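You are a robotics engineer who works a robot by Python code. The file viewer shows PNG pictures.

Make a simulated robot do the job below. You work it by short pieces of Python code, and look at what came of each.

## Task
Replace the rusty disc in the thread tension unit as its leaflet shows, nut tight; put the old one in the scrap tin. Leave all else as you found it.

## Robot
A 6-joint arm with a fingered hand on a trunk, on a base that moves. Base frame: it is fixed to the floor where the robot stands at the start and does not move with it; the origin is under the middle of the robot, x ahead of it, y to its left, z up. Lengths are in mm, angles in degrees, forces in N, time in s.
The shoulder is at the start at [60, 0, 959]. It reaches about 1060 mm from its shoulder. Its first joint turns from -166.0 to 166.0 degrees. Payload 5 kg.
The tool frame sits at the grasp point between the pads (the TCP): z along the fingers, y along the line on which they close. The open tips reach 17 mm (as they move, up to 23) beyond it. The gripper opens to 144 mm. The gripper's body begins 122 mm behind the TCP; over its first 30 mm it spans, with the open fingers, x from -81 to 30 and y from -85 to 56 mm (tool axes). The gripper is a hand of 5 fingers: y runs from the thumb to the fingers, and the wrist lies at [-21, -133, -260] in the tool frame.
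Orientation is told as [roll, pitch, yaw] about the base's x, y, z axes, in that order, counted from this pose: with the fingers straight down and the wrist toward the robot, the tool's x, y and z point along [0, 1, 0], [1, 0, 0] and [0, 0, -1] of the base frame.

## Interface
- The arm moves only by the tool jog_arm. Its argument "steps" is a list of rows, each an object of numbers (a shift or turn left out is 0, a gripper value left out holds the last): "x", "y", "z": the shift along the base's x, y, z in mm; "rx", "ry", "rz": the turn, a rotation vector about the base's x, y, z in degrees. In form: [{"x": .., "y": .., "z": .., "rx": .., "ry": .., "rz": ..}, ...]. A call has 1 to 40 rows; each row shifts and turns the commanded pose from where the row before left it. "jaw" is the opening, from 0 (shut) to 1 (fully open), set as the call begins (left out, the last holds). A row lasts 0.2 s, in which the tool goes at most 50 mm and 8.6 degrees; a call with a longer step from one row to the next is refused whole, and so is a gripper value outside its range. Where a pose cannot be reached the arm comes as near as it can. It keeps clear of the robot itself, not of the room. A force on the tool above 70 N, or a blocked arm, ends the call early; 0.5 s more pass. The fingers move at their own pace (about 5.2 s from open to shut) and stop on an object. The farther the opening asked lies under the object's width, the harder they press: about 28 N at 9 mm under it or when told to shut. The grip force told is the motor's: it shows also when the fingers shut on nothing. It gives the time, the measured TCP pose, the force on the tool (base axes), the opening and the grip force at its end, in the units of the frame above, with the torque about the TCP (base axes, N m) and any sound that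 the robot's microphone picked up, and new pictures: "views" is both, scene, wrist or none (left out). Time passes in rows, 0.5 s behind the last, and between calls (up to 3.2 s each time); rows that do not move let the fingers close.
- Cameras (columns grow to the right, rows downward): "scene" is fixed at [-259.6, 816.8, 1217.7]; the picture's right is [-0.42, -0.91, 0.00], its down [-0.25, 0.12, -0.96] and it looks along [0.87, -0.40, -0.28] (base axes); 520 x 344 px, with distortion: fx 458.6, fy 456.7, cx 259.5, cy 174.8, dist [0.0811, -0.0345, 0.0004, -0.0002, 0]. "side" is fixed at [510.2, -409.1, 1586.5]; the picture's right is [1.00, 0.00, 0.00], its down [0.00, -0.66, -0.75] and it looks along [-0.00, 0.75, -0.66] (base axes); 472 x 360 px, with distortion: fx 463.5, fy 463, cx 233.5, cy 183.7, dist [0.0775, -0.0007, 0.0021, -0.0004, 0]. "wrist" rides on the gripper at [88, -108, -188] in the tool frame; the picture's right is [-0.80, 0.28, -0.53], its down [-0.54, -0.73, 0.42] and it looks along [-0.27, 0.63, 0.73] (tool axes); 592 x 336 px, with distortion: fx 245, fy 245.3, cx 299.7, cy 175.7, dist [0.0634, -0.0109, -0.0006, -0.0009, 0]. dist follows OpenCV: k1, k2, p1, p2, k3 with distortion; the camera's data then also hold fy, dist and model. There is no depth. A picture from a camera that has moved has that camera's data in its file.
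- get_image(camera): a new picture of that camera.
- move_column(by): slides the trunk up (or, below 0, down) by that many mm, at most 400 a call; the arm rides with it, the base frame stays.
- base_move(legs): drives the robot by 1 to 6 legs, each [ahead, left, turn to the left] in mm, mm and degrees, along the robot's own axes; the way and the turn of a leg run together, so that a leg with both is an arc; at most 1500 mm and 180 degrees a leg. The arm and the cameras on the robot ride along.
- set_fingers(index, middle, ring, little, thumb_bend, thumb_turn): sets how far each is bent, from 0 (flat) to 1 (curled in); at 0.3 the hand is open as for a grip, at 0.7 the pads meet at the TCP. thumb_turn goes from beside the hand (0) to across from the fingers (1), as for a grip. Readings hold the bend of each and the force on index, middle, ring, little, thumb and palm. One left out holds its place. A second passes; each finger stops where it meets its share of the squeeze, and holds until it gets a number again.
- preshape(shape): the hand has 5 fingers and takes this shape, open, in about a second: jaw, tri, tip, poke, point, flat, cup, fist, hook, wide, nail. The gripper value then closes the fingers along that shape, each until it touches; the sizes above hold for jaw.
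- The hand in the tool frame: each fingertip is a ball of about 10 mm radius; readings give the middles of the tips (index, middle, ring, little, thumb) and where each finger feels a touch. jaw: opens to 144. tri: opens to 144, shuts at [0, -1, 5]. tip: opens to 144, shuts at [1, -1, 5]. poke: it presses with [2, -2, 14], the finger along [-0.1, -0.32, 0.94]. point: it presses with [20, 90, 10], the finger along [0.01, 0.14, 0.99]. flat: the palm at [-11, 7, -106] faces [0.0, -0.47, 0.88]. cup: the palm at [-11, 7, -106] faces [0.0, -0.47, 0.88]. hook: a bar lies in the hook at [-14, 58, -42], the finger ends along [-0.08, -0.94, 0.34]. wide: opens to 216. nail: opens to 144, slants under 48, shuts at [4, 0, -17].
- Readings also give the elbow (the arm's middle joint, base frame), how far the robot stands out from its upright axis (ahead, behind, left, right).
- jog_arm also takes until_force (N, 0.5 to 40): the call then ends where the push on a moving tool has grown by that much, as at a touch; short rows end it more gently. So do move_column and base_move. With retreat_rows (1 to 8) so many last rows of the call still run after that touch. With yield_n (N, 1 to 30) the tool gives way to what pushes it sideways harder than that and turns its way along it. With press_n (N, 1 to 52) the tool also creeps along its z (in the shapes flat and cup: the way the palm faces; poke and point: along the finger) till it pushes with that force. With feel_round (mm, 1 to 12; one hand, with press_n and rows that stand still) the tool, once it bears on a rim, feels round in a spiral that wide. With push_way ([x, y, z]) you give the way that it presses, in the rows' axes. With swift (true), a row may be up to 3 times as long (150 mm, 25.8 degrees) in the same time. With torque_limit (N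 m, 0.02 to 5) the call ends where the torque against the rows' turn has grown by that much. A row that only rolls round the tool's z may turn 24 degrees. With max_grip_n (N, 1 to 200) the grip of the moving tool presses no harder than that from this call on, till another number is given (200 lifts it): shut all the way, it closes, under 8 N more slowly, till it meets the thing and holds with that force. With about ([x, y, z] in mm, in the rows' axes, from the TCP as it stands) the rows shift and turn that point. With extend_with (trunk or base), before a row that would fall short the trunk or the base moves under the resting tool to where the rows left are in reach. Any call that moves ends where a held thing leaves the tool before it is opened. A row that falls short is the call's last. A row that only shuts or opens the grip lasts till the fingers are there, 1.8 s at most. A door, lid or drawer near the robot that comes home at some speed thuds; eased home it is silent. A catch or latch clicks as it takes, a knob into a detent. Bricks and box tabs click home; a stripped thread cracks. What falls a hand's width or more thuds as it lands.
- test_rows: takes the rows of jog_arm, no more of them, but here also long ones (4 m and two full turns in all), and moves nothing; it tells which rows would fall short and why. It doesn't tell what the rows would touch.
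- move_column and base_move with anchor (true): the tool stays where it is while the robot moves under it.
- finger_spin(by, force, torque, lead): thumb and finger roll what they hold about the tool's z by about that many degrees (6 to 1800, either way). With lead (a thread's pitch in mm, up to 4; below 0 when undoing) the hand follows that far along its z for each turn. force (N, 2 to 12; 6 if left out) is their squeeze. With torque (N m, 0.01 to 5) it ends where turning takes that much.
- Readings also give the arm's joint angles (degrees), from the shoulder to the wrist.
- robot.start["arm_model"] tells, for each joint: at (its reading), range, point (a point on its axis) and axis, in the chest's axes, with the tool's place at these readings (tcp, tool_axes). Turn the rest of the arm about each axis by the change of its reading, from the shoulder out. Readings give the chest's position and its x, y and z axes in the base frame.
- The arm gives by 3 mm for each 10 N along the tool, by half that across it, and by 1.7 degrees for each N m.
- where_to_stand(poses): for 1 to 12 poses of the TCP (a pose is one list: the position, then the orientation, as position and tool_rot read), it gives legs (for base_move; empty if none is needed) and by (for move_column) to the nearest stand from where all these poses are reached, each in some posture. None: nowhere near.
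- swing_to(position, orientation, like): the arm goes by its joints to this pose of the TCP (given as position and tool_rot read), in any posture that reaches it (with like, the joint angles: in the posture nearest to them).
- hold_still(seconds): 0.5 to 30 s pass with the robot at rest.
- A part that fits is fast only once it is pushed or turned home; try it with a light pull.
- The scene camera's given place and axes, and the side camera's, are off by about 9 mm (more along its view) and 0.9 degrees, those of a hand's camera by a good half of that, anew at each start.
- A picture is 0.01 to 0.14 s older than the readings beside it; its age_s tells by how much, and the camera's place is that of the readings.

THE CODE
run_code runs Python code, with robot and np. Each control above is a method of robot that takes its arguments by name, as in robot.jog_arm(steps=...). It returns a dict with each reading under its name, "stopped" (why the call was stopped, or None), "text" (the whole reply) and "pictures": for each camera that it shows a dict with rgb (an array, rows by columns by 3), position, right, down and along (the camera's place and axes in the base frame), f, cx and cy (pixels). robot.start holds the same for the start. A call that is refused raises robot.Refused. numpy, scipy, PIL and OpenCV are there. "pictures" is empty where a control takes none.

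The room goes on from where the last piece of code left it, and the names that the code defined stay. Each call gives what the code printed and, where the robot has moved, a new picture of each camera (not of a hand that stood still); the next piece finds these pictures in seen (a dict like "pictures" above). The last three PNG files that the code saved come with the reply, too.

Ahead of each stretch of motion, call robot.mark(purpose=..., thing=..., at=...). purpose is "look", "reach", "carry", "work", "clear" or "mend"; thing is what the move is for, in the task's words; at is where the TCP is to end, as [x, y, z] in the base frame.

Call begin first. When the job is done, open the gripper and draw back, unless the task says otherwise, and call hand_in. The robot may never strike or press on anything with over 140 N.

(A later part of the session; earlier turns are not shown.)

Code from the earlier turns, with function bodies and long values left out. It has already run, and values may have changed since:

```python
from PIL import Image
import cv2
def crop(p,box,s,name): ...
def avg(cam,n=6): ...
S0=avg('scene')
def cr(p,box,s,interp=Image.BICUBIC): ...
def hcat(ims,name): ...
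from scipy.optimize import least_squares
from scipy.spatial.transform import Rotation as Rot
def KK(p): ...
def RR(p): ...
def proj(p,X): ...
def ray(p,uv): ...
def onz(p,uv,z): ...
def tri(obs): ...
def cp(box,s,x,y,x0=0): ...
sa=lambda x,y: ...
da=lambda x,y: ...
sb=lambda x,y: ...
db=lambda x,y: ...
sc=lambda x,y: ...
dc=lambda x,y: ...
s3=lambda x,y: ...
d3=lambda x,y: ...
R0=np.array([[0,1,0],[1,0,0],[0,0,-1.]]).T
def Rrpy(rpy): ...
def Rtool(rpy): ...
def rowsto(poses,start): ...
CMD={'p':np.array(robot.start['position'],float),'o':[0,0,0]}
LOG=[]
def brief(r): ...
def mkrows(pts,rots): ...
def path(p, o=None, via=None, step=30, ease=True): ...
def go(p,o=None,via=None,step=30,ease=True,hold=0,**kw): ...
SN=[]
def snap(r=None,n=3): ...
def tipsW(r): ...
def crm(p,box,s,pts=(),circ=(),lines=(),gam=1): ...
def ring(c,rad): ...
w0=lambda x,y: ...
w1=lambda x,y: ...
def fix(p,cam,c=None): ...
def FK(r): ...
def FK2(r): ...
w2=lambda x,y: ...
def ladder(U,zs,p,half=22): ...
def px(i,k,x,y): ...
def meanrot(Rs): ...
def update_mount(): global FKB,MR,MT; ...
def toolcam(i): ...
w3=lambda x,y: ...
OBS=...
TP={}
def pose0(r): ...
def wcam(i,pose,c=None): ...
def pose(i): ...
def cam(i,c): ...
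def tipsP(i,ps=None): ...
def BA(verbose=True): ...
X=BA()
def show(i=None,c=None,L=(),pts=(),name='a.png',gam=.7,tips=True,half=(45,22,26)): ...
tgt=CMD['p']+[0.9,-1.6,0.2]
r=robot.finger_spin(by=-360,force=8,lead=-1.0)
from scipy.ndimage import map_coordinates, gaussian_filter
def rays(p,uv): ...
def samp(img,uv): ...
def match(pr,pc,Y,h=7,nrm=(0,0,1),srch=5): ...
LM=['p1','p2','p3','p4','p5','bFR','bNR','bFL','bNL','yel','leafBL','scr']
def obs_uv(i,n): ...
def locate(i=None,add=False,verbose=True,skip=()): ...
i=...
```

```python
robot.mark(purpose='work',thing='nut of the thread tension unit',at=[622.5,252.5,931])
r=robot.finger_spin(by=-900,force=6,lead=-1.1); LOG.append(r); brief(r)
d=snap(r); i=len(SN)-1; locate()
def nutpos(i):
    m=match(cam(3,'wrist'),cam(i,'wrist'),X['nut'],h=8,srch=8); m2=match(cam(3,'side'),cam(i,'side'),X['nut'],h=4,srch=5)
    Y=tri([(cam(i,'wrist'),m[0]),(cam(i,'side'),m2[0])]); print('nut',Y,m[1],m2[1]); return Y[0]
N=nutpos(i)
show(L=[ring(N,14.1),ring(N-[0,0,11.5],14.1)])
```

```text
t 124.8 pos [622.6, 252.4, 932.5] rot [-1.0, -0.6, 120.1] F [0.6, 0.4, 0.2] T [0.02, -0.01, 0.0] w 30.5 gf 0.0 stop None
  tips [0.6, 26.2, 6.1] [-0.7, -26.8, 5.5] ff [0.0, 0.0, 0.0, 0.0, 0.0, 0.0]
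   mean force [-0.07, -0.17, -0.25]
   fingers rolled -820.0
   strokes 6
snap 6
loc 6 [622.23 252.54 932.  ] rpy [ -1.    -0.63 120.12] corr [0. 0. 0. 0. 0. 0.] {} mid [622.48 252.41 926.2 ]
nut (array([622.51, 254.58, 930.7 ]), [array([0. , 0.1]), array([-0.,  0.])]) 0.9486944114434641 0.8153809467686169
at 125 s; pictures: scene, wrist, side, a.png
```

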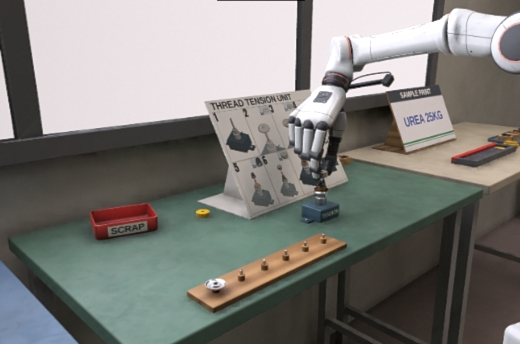

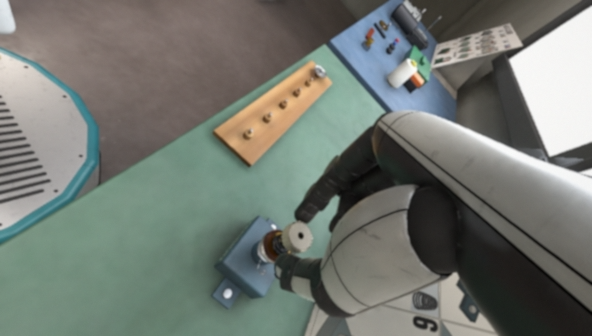

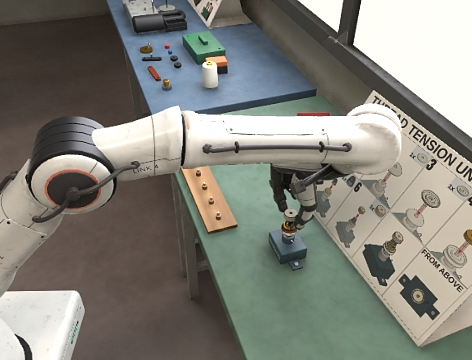

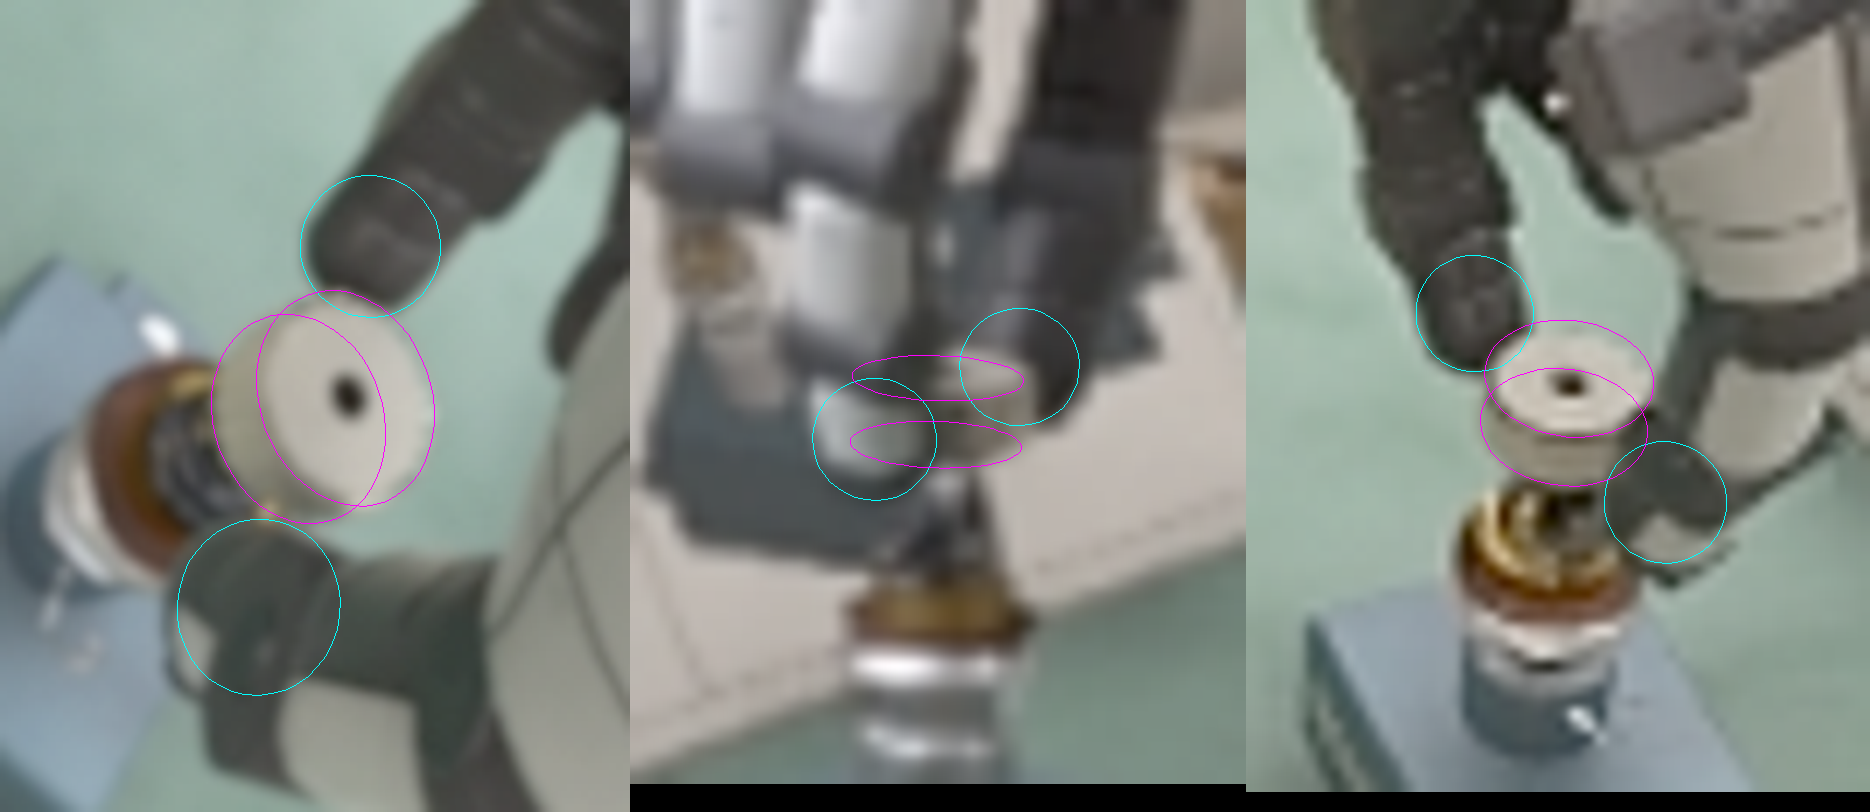

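```python
print(LOG[-1]['text'])
crm(cam(6,'wrist'),(205,50,345,175),9,pts=X.values()).save('a.png')
crm(cam(6,'wrist'),(205,195,335,315),9,pts=X.values(),gam=.7).save('b.png')
df=np.abs(SN[6]['scene']['rgb'].astype(int)-S0['rgb']).max(2); Image.fromarray(np.clip(df*4,0,255).astype(np.uint8)).resize((1040,688)).save('c.png')
```

```text
clock: 124.8
position: [622.6, 252.4, 932.5]
tool_rot: [-1.0, -0.6, 120.1]
contact_force: [0.6, 0.4, 0.2]
mean force: [-0.07, -0.17, -0.25]
torque: [0.02, -0.01, 0.0]
gripper_width: 30.5
finger_force: 0.0
shape: tip
bend: [0.6, 0.95, 0.96, 0.98, 0.62, 1.0]
finger forces: [0.0, 0.0, 0.0, 0.0, 0.0, 0.0]
fingertips: [[0.6, 26.2, 6.1], [-11.7, -5.0, -71.3], [-35.6, -9.8, -80.6], [-52.0, -10.4, -91.2], [-0.7, -26.8, 5.5]]
joint angles: [-12.4, 37.7, 0.0, 60.8, -1.6, 113.8, -147.4]
elbow: [298.8, 52.9, 1212.5]
trunk travel left (down, up): [-367.0, 223.0]
robot x, y, heading: [0.6, 0.8, 0.2]
stands out: [772.0, 319.0, 324.0, 319.0]
chest position: [1.0, 1.5, 958.9]
chest axes: [[1.0, 0.0, -0.0015], [0.0, 1.0, -0.001], [0.0015, 0.001, 1.0]]
fingers rolled: -820.0
strokes: 6
at 125 s; pictures: a.png, b.png, c.png
```

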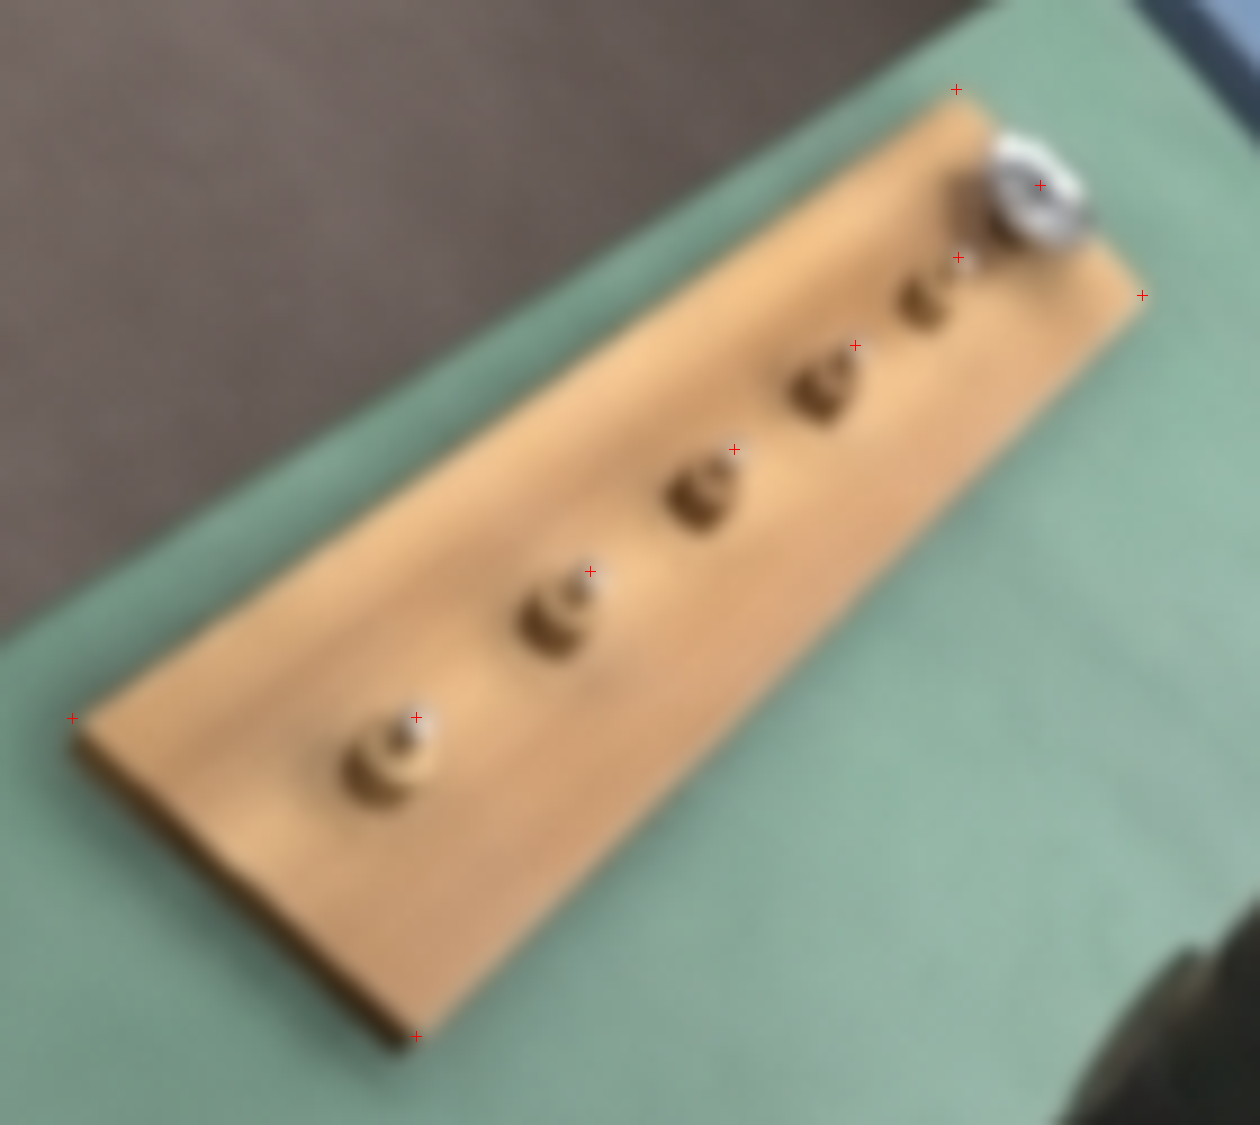

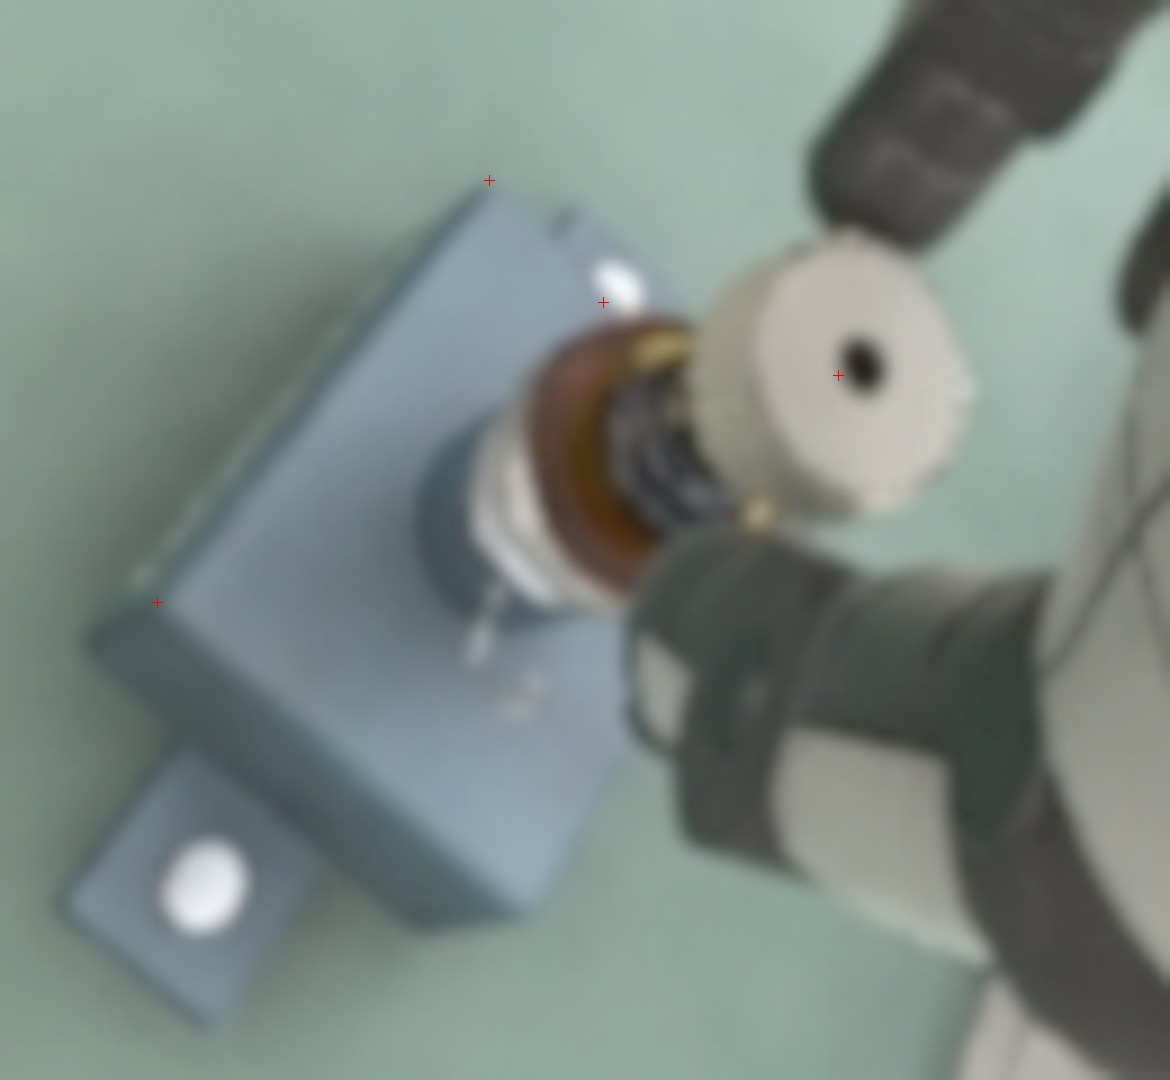

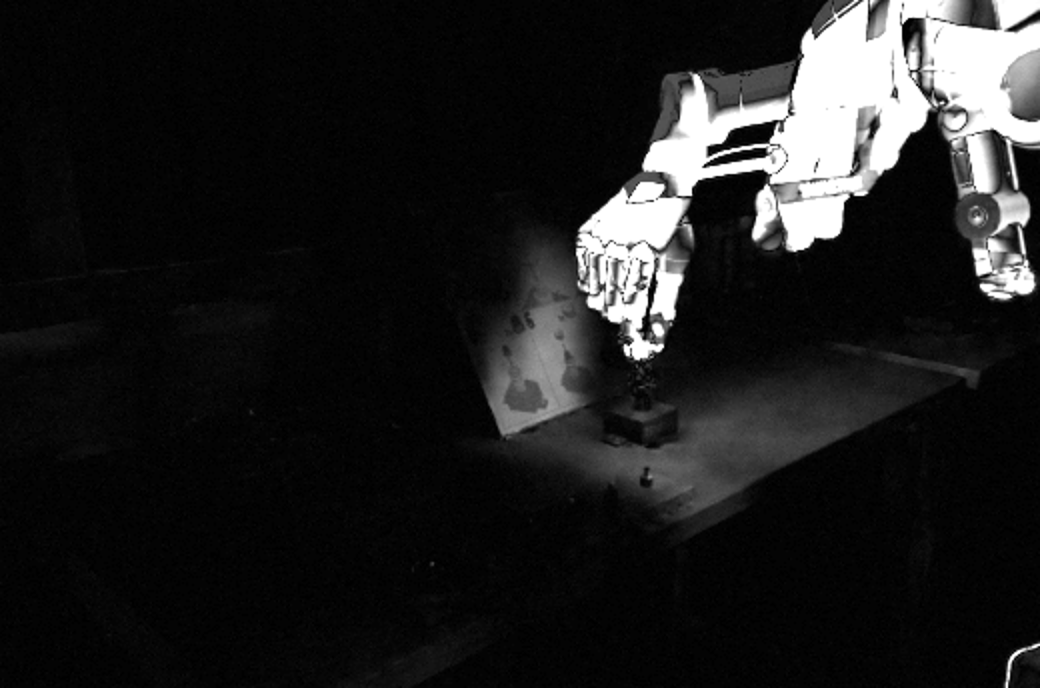

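```python
w6=lambda x,y:cp((205,50),9,x,y); w6b=lambda x,y:cp((205,195),9,x,y)
OBS+=[(6,'wrist','bNR',w6(72,727),.5),(6,'wrist','bFR',w6(419,1048),.5),(6,'wrist','bFL',w6(1150,297),.5),(6,'wrist','bNL',w6(960,88),.5),
(6,'wrist','p5',w6(417,721),.5),(6,'wrist','p4',w6(592,576),.5),(6,'wrist','p3',w6(735,452),.6),(6,'wrist','p1',w6(961,262),.6),(6,'wrist','new',w6(1039,191),.6),
(6,'wrist','scr2',w6b(205,886),.25),(0,'side','scr2',da(1010,764),.3),
(6,'wrist','nut6',w6b(862,366),.3),(6,'side','nut6',px(6,'side',1569,384),.3)]
X=BA()
robot.mark(purpose='work',thing='nut of the thread tension unit',at=[622.5,252.5,934])
r=robot.finger_spin(by=-720,force=6,lead=-1.0); LOG.append(r); brief(r)
d=snap(r); i=len(SN)-1; locate()
show(L=[ring(X['nut6'],14.1),ring(X['nut6']-[0,0,11.5],14.1)])
```

```text
scene [ 6.09 -1.77  7.36 -0.11  0.19 -0.14]
side [-2.95  5.22 -6.26 -0.19 -0.15 -0.22]
wrist [ 0.57 -6.93  5.05 -0.09  0.13  0.56]
0 [ 144.22  403.51 1126.03] [ 0.06  0.09  0.18  0.05 -0.02 -0.06]
1 [ 380.54  334.84 1020.31] [-0.02 -0.02 -0.15 -0.13 -0.02  0.05]
2 [624.56 249.45 959.17] [-0.28  0.1   0.15  0.01  0.04 -0.  ]
3 [621.9  254.61 927.1 ] [ 0.57 -0.16 -0.17 -0.   -0.05  0.02]
6 [621.97 252.64 932.  ] [-0.27  0.1   0.   -0.06  0.01 -0.  ]
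new [380.63 598.98 845.59]
nut [622.63 253.08 928.22]
nut6 [623.34 259.36 924.51]
p1 [399.47 547.28 848.28]
p2 [417.66 495.35 848.28]
p3 [435.85 443.44 848.28]
p4 [454.03 391.53 848.28]
p5 [472.2  339.62 848.28]
scr [607.91 298.06 825.11]
scr2 [637.68 209.81 825.35]
yel [739.94 507.46 832.73]
  res (0, 'scene', 'bFR') [-0.92 -0.27]
  res (0, 'side', 'leafBL') [ 0.3  -0.89]
  res (0, 'wrist', 'bFR') [-0.78  0.47]
  res (0, 'wrist', 'leafBL') [0.31 0.84]
t 184.3 pos [622.3, 252.9, 939.2] rot [-1.7, -0.6, 119.6] F [-0.1, 0.6, 0.0] T [0.04, 0.01, 0.0] w 23.8 gf 6.0 stop it has come off its thread and is still held
  tips [1.3, 20.6, 4.7] [0.2, -22.9, 4.4] ff [5.5, 0.1, 0.0, 0.0, 5.4, 0.0]
   touch [[0.0, 11.7, 5.4], None, None, None, [1.7, -13.9, 3.6]]
   fingers rolled -360.0
   strokes 6
snap 7
loc 7 [621.25 254.12 939.3 ] rpy [ -1.64  -0.67 119.54] corr [-0.44  0.48  0.32  0.01  0.04 -0.04] {'p1': [-0.1, 0.3], 'p3': [-0.0, 0.2], 'p4': [0.0, 0.1], 'p5': [-0.1, -0.2], 'bFR': [0.2, -0.0], 'bNR': [-0.1, -0.1], 'bFL': [0.0, -0.2], 'bNL': [0.0, -0.0]} mid [621.25 252.86 934.71]
at 184 s; pictures: scene, wrist, side, a.png
```

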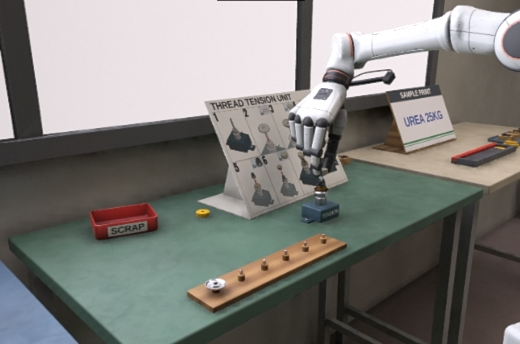

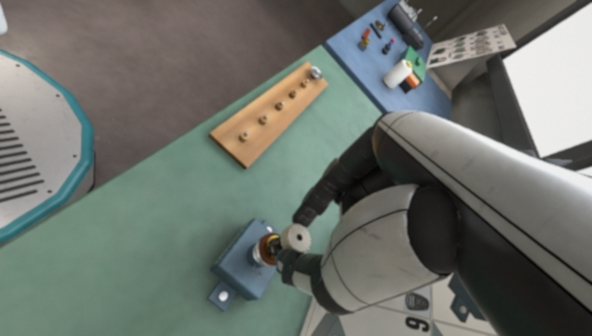

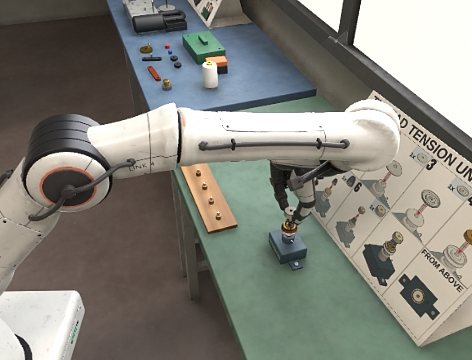

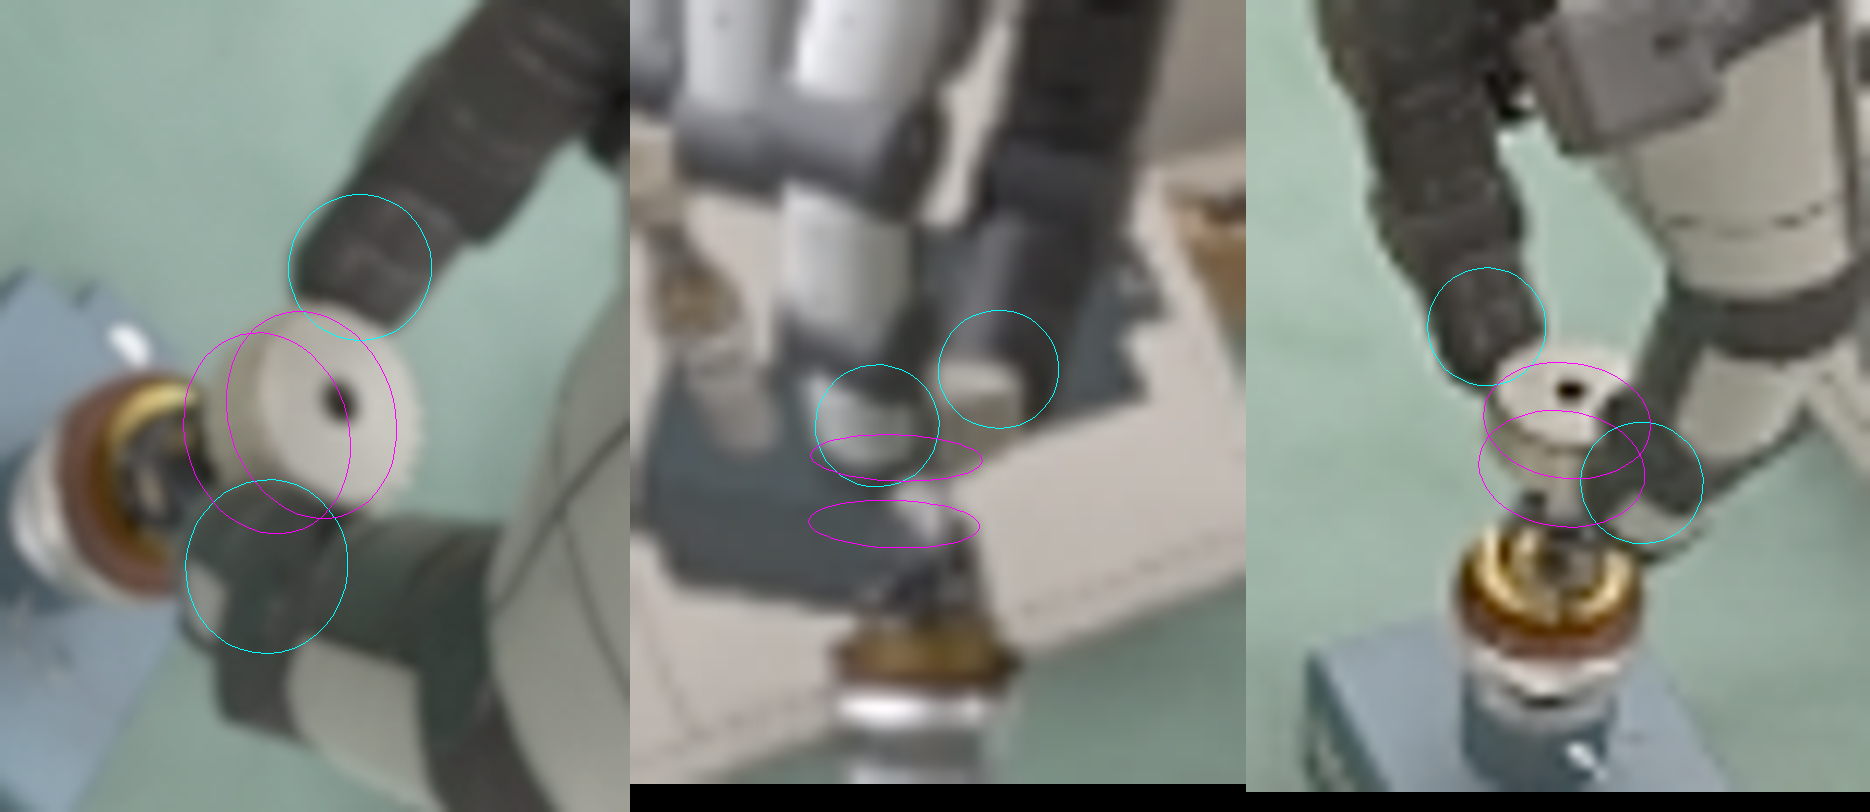

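```python
OBS[:]=[o for o in OBS if o[2]!='nut6']; X.pop('nut6')
def rpy(i): return Rot.from_matrix(pose(i)[1]@R0.T).as_euler('xyz',degrees=True)
CMD['o']=list(rpy(7)); CMD['p']=pose(7)[0].copy()
O=[0,0,20]; RO=Rtool(O)
def multi(segs,hold=0,**kw):
    # one flowing call along a spline through way points; the turn runs between two fractions of the way
    pass
def flow(way,o=None,turn=(0,1),step=35,acc=9,hold=0,rad=25,test=False,**kw):
    o=CMD['o'] if o is None else o
    Wp=np.array([CMD['p']]+list(way),float); B=[Wp[0]]
    for a,b,c in zip(Wp,Wp[1:],Wp[2:]):
        la,lc=np.linalg.norm(a-b),np.linalg.norm(c-b)
        p0=b+(a-b)/la*min(rad,la*.45); p1=b+(c-b)/lc*min(rad,lc*.45)
        t=np.linspace(0,1,30)[:,None]; B+=list((1-t)**2*p0+2*t*(1-t)*b+t*t*p1)
    B=np.array(B+[Wp[-1]]); s=np.r_[0,np.cumsum(np.linalg.norm(np.diff(B,axis=0),axis=1))]; L=s[-1]
    rv=(Rrpy(o)*Rrpy(CMD['o']).inv()).as_rotvec(degrees=True); ang=np.linalg.norm(rv)
    vmax=min(step,7.5/(1.5*max(ang,1e-6))*L*(turn[1]-turn[0]))
    ss=np.linspace(0,L,2000); v=np.minimum(vmax,np.sqrt(2*acc*np.minimum(ss,L-ss))+1); tt=np.r_[0,np.cumsum(np.diff(ss)/v[1:])]
    N=int(np.ceil(tt[-1])); u=np.interp(np.linspace(0,tt[-1],N+1),tt,ss)
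    pts=np.array([np.interp(u,s,B[:,j]) for j in range(3)]).T
    f=np.clip((u/L-turn[0])/(turn[1]-turn[0]),0,1); f=3*f**2-2*f**3
    rows=mkrows(pts,[Rot.from_rotvec(rv*x,degrees=True)*Rrpy(CMD['o']) for x in f])
    t=robot.test_rows(steps=rows)['text'].split('\n')[0]; print(len(rows),'rows;',t)
    if test or not t.startswith('every'): return
    r=robot.jog_arm(steps=rows+[{'z':0}]*hold,**kw); LOG.append(r)
    CMD['p']=Wp[-1].copy(); CMD['o']=list(o)
    if r['stopped']: CMD['p']=np.array(r['position'],float)
    brief(r); return r
hov=np.r_[X['p5'][:2],870]-RO@np.array([0.7,-1.1,0])
robot.mark(purpose='carry',thing='nut, to a free peg',at=[float(hov[0]),float(hov[1]),851])
c=CMD['p']
r=flow([c+[0,0,32],hov+[10,-6,60],hov],O,turn=(.08,.9),acc=6,hold=1,rad=40)
d=snap(r); i=len(SN)-1; locate()
show(pts=[X['p5']])
```

```text
26 rows; every row is in reach
t 190.0 pos [474.5, 339.1, 869.6] rot [-0.3, 0.0, 20.1] F [0.2, -0.2, -0.5] T [-0.04, 0.01, 0.01] w 24.1 gf 6.0 stop None
  tips [1.3, 20.6, 4.7] [0.2, -22.9, 4.4] ff [5.4, 0.0, 0.1, 0.0, 5.6, 0.1]
   touch [[-0.4, 11.7, 5.8], None, None, None, [1.3, -14.3, 5.0]]
   joints allow a turn about the tool's z of [200.0, 0.0]
snap 8
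loc 8 [474.03 339.35 869.01] rpy [-0.23  0.02 20.14] corr [-0.22 -0.34  0.08 -0.02  0.02  0.06] {'bNR': [0.9, 0.8], 'yel': [-0.2, -0.2], 'leafBL': [-0.8, -0.0]} mid [472.69 339.64 864.46]
at 190 s; pictures: scene, wrist, side, a.png
```

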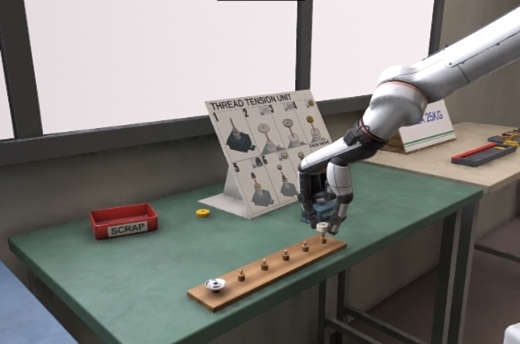

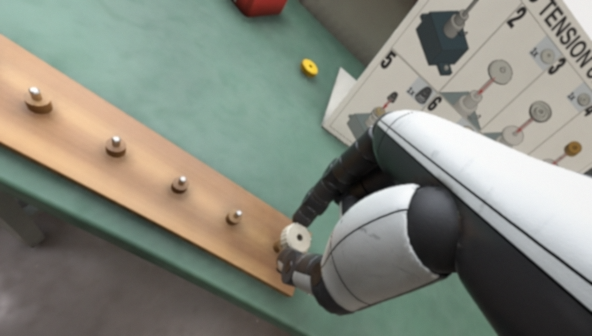

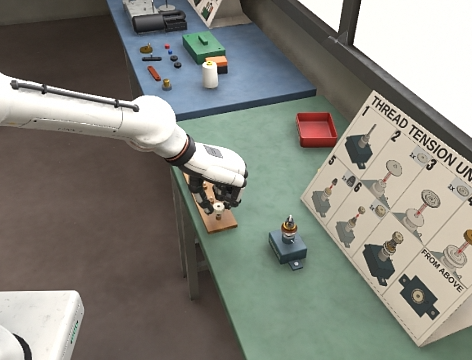

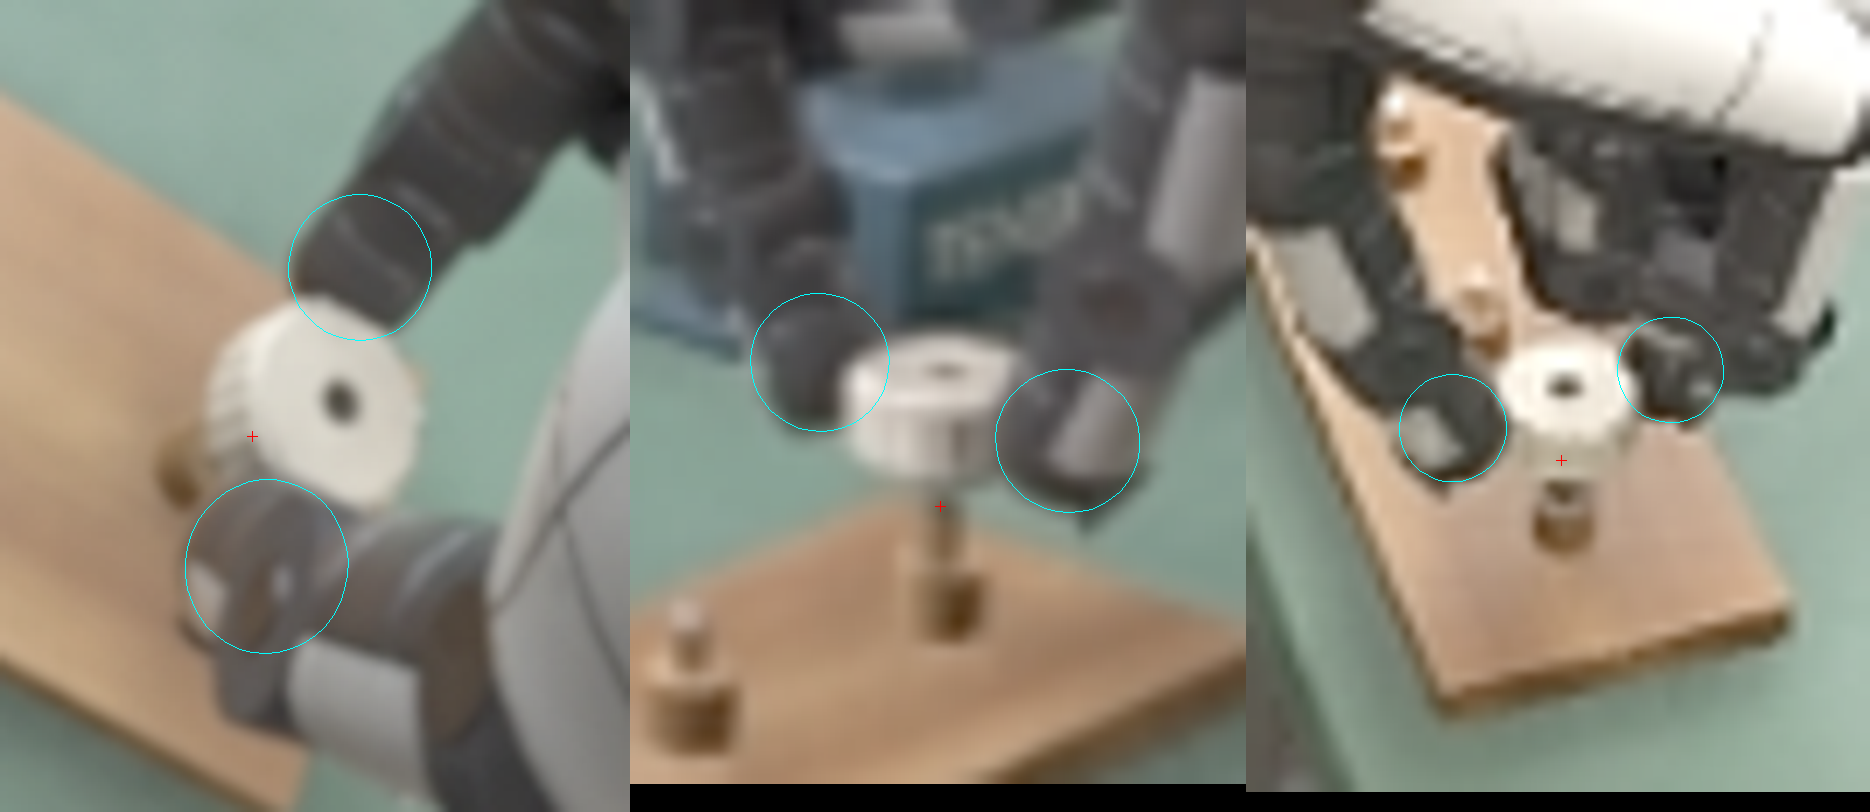

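```python
print(LOG[-1]['joint angles'],LOG[-1]['elbow'])
print(tri([(cam(8,'wrist'),px(8,'wrist',340,402)),(cam(8,'scene'),px(8,'scene',944,371)),(cam(8,'side'),px(8,'side',1565,387))]))
Lp=[ring(np.r_[X['p%d'%k][:2],z],6) for k in range(1,6) for z in (829.6,839.6)]
ims=[]
for k in (1,2,3,4):
    u,v=np.round(proj(cam(8,'wrist'),X['p%d'%k])).astype(int); ims.append(crm(cam(8,'wrist'),(u-18,v-12,u+22,v+28),11,pts=[X['p%d'%k]],lines=Lp)); print(u-18,v-12)
hcat(ims,'a.png')
U=X['nut'][:2]
hcat([crm(cam(8,'side'),(273,205,305,250),20,lines=ladder(U,range(850,935,5),cam(0,'side'),18),gam=.9),crm(cam(8,'wrist'),(410,30,592,200),6)],'b.png')
```

```text
[-42.8, -1.1, 0.0, 122.7, -39.1, 31.3, 38.7] [85.9, 23.0, 1313.1]
(array([473.34, 338.75, 868.53]), [array([ 0. , -0.1]), array([0.1, 0.1]), array([ 0. , -0.1])])
16 77
97 126
164 166
220 200
at 190 s; pictures: a.png, b.png
```

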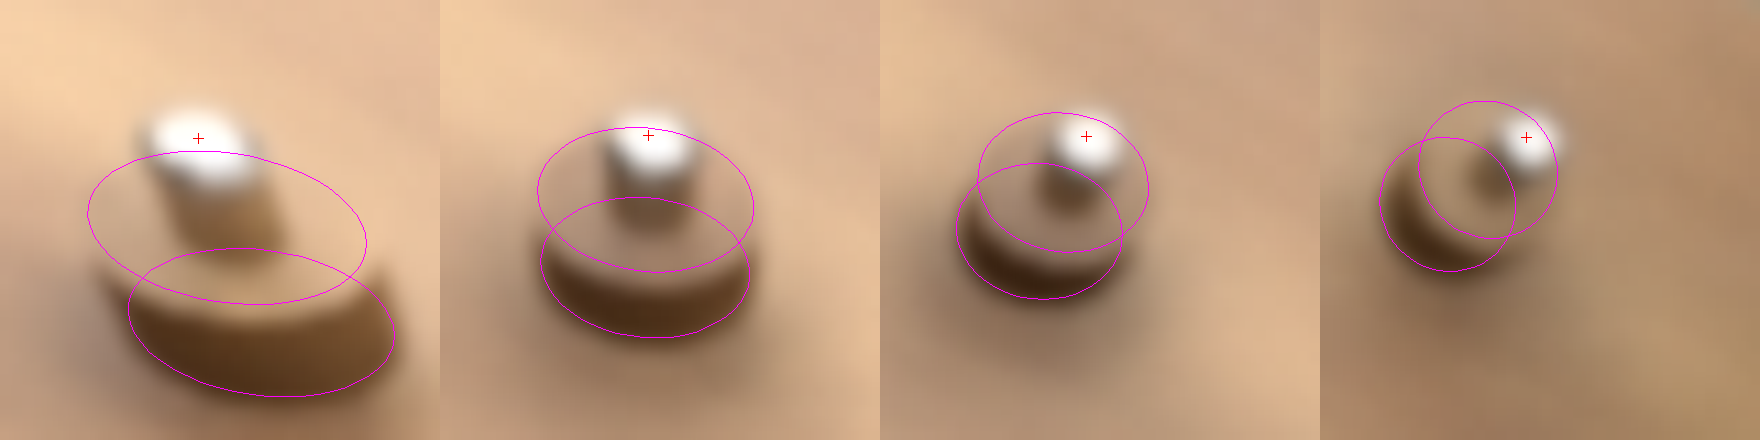

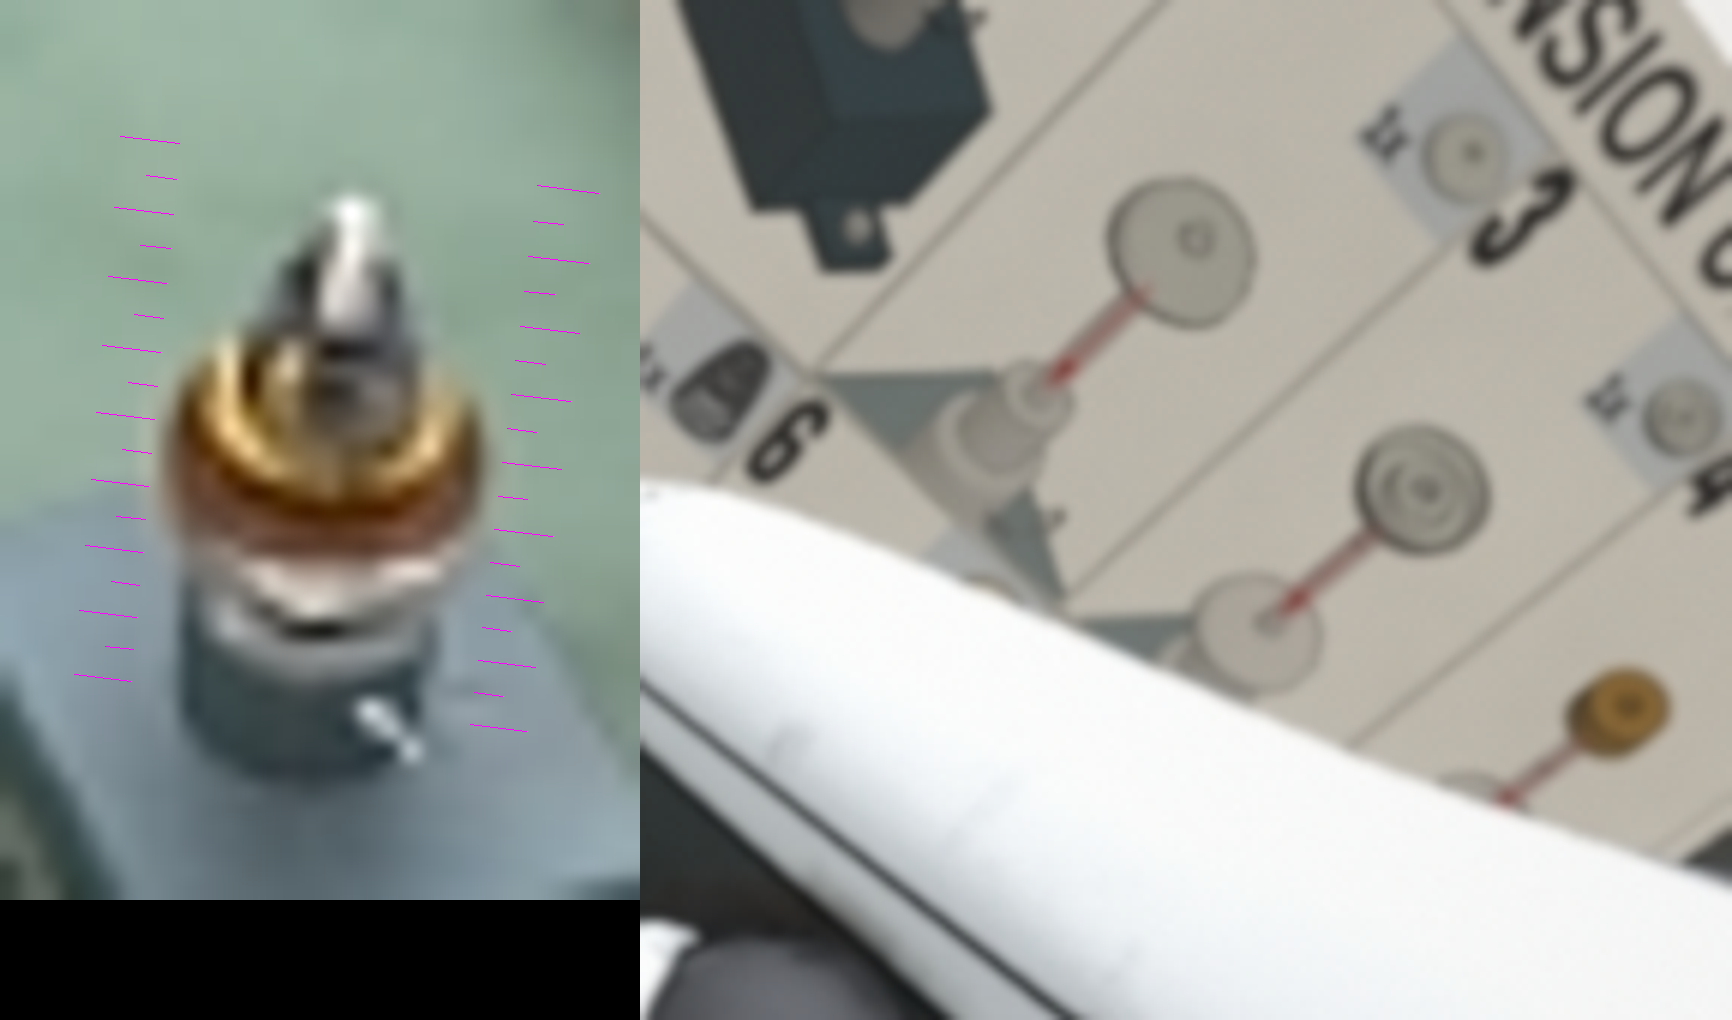

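```python
OBS+=[(8,'wrist','p1',cp((16,77),11,199,142),.4),(8,'wrist','p2',cp((97,126),11,651,140,440),.35),(8,'wrist','p3',cp((164,166),11,1089,139,880),.3),(8,'wrist','p4',cp((220,200),11,1532,140,1320),.3),
(8,'wrist','nut8',px(8,'wrist',340,402),.3),(8,'scene','nut8',px(8,'scene',944,371),.3),(8,'side','nut8',px(8,'side',1565,387),.3)]
for n,j in (('yel',1),('leafBL',1)):
    m=match(cam(j,'wrist'),cam(8,'wrist'),X[n]); OBS.append((8,'wrist',n,m[0],.5))
X=BA(); print(X['nut8']-X['p5'], pose(8)[1].T@(X['nut8']-pose(8)[0]))
N=X['nut8']
show(L=[ring(N,14.1),ring(N-[0,0,11.5],14.1),ring(np.r_[X['p5'][:2],829.6],6),ring(np.r_[X['p5'][:2],837.6],6),np.array([N,N-[0,0,39]])],tips=False)
```

```text
scene [ 6.12 -1.39  7.91 -0.13  0.19 -0.15]
side [-2.51  4.77 -6.36 -0.17 -0.14 -0.23]
wrist [ 0.54 -6.93  5.17 -0.09  0.13  0.57]
0 [ 144.26  403.51 1126.05] [ 0.1   0.08  0.2   0.05 -0.04 -0.07]
1 [ 380.58  334.85 1020.36] [ 0.02 -0.01 -0.1  -0.13 -0.03  0.04]
2 [624.61 249.43 959.21] [-0.22  0.08  0.18  0.01  0.04 -0.01]
3 [621.96 254.58 927.14] [ 0.63 -0.19 -0.12 -0.   -0.05  0.01]
6 [621.9  252.68 931.99] [-0.34  0.14 -0.02 -0.05  0.   -0.01]
8 [474.14 339.7  868.81] [-0.11  0.01 -0.12  0.01  0.03  0.04]
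new [380.73 598.84 845.63]
nut [622.71 253.05 928.27]
nut8 [473.31 339.04 868.48]
p1 [399.53 547.16 848.35]
p2 [417.74 495.26 848.35]
p3 [435.95 443.36 848.35]
p4 [454.16 391.45 848.35]
p5 [472.36 339.54 848.35]
scr [608.   297.99 825.21]
scr2 [637.7  209.98 825.15]
yel [739.97 507.26 832.79]
  res (0, 'scene', 'bFR') [-0.92 -0.28]
  res (0, 'side', 'leafBL') [ 0.3  -0.94]
  res (0, 'wrist', 'bFR') [-0.79  0.46]
  res (0, 'wrist', 'leafBL') [0.37 0.82]
[ 0.95 -0.5  20.12] [-0.34 -1.    0.34]
at 190 s; pictures: a.png
```

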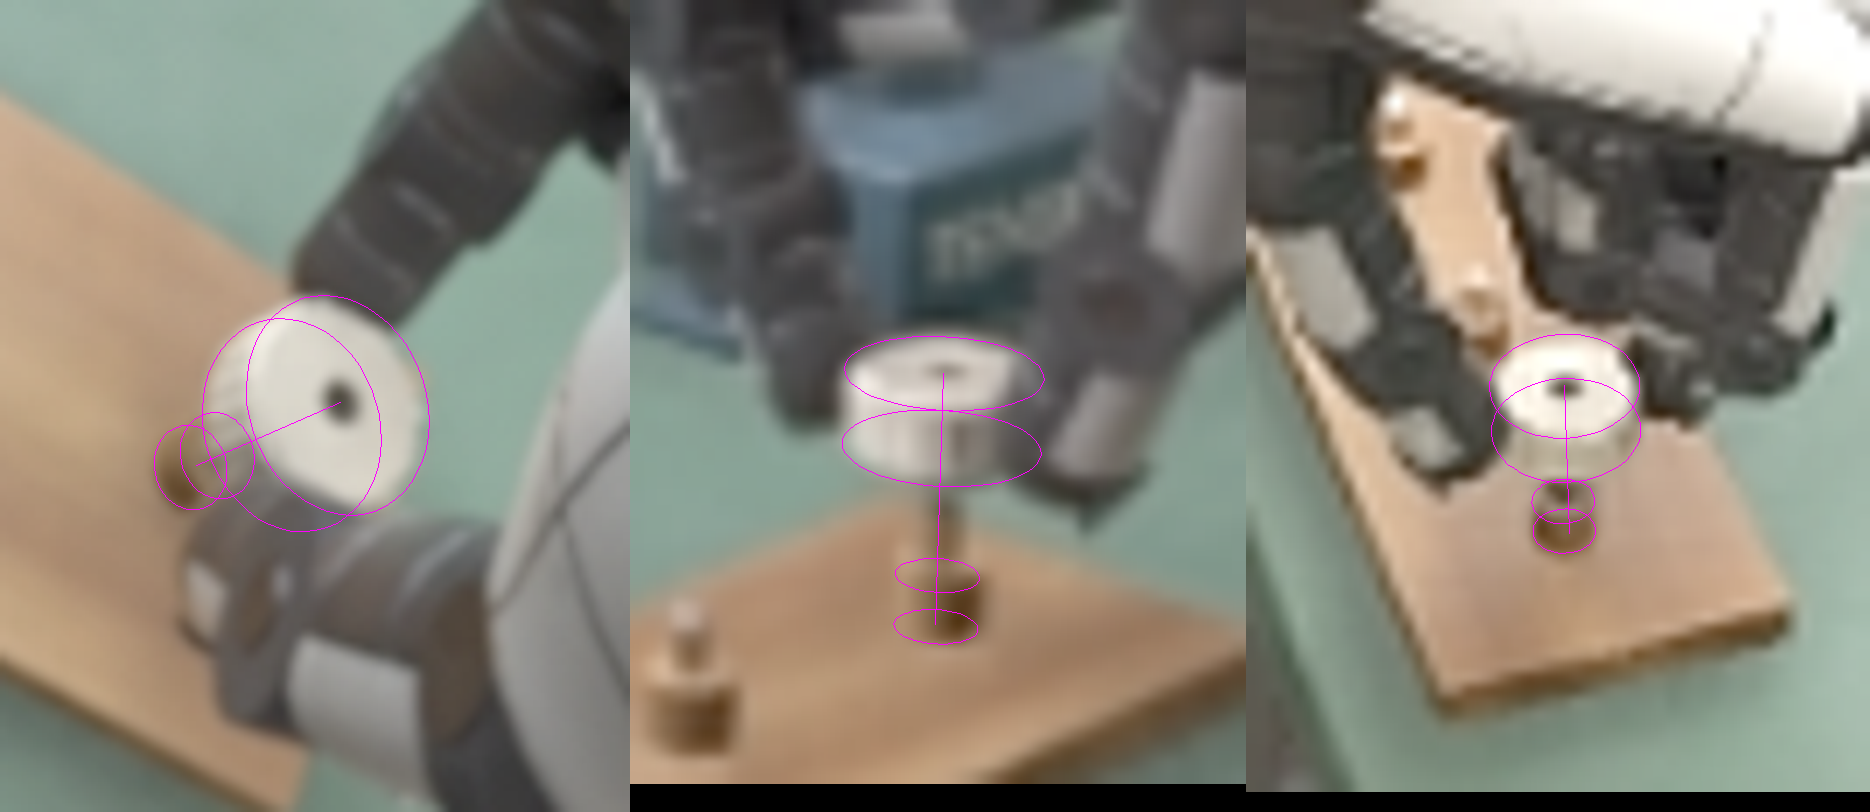

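```python
def jog(rows,**kw):
    rows=[dict(zip('xyz',map(float,x))) if not isinstance(x,dict) else x for x in rows]
    r=robot.jog_arm(steps=rows,**kw); LOG.append(r); brief(r); CMD['p']=pose0(r)[0]; return r
robot.mark(purpose='carry',thing='nut, onto a free peg',at=[473.2,340,849])
r=jog([(-.5,.2,-2.5),(-.4,.1,-2.5)]+[(0,0,-2)]*6+[(0,0,-1)]*5,until_force=2.5)
d=snap(r); i=len(SN)-1; locate()
N=np.r_[X['p5'][:2],848.4]
show(L=[ring(N,13.3),ring(N-[0,0,10.8],13.3)],tips=False)
```

```text
t 192.4 pos [472.7, 339.7, 855.9] rot [-0.2, 0.0, 20.1] F [0.5, 0.3, 1.6] T [-0.02, 0.0, 0.01] w 25.0 gf 6.2 stop stopped in row 9: the force on the tool changed by as much as was asked; the commanded pose now lies on the row's line, as far along as the tool got
  tips [1.3, 20.6, 4.7] [1.0, -22.5, 3.7] ff [5.4, 0.1, 0.0, 0.0, 5.5, 0.0]
   touch [[-0.5, 11.9, 4.9], None, None, None, [0.3, -13.7, 3.6]]
   joints allow a turn about the tool's z of [200.0, 0.0]
   stopped in row 9 the force on the tool changed by as much as was asked; the commanded pose now lies on the row's line, as far along as the tool got
snap 9
loc 9 [473.03 339.55 854.91] rpy [-0.27  0.   20.11] corr [ 0.53 -0.06  0.43 -0.07 -0.07  0.03] {'p1': [-0.1, 0.1], 'p2': [0.0, 0.0], 'p3': [-0.0, -0.0], 'p4': [0.1, -0.3], 'yel': [0.0, -0.1], 'leafBL': [0.1, 0.2]} mid [471.75 340.29 850.7 ]
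at 192 s; pictures: scene, wrist, side, a.png
```

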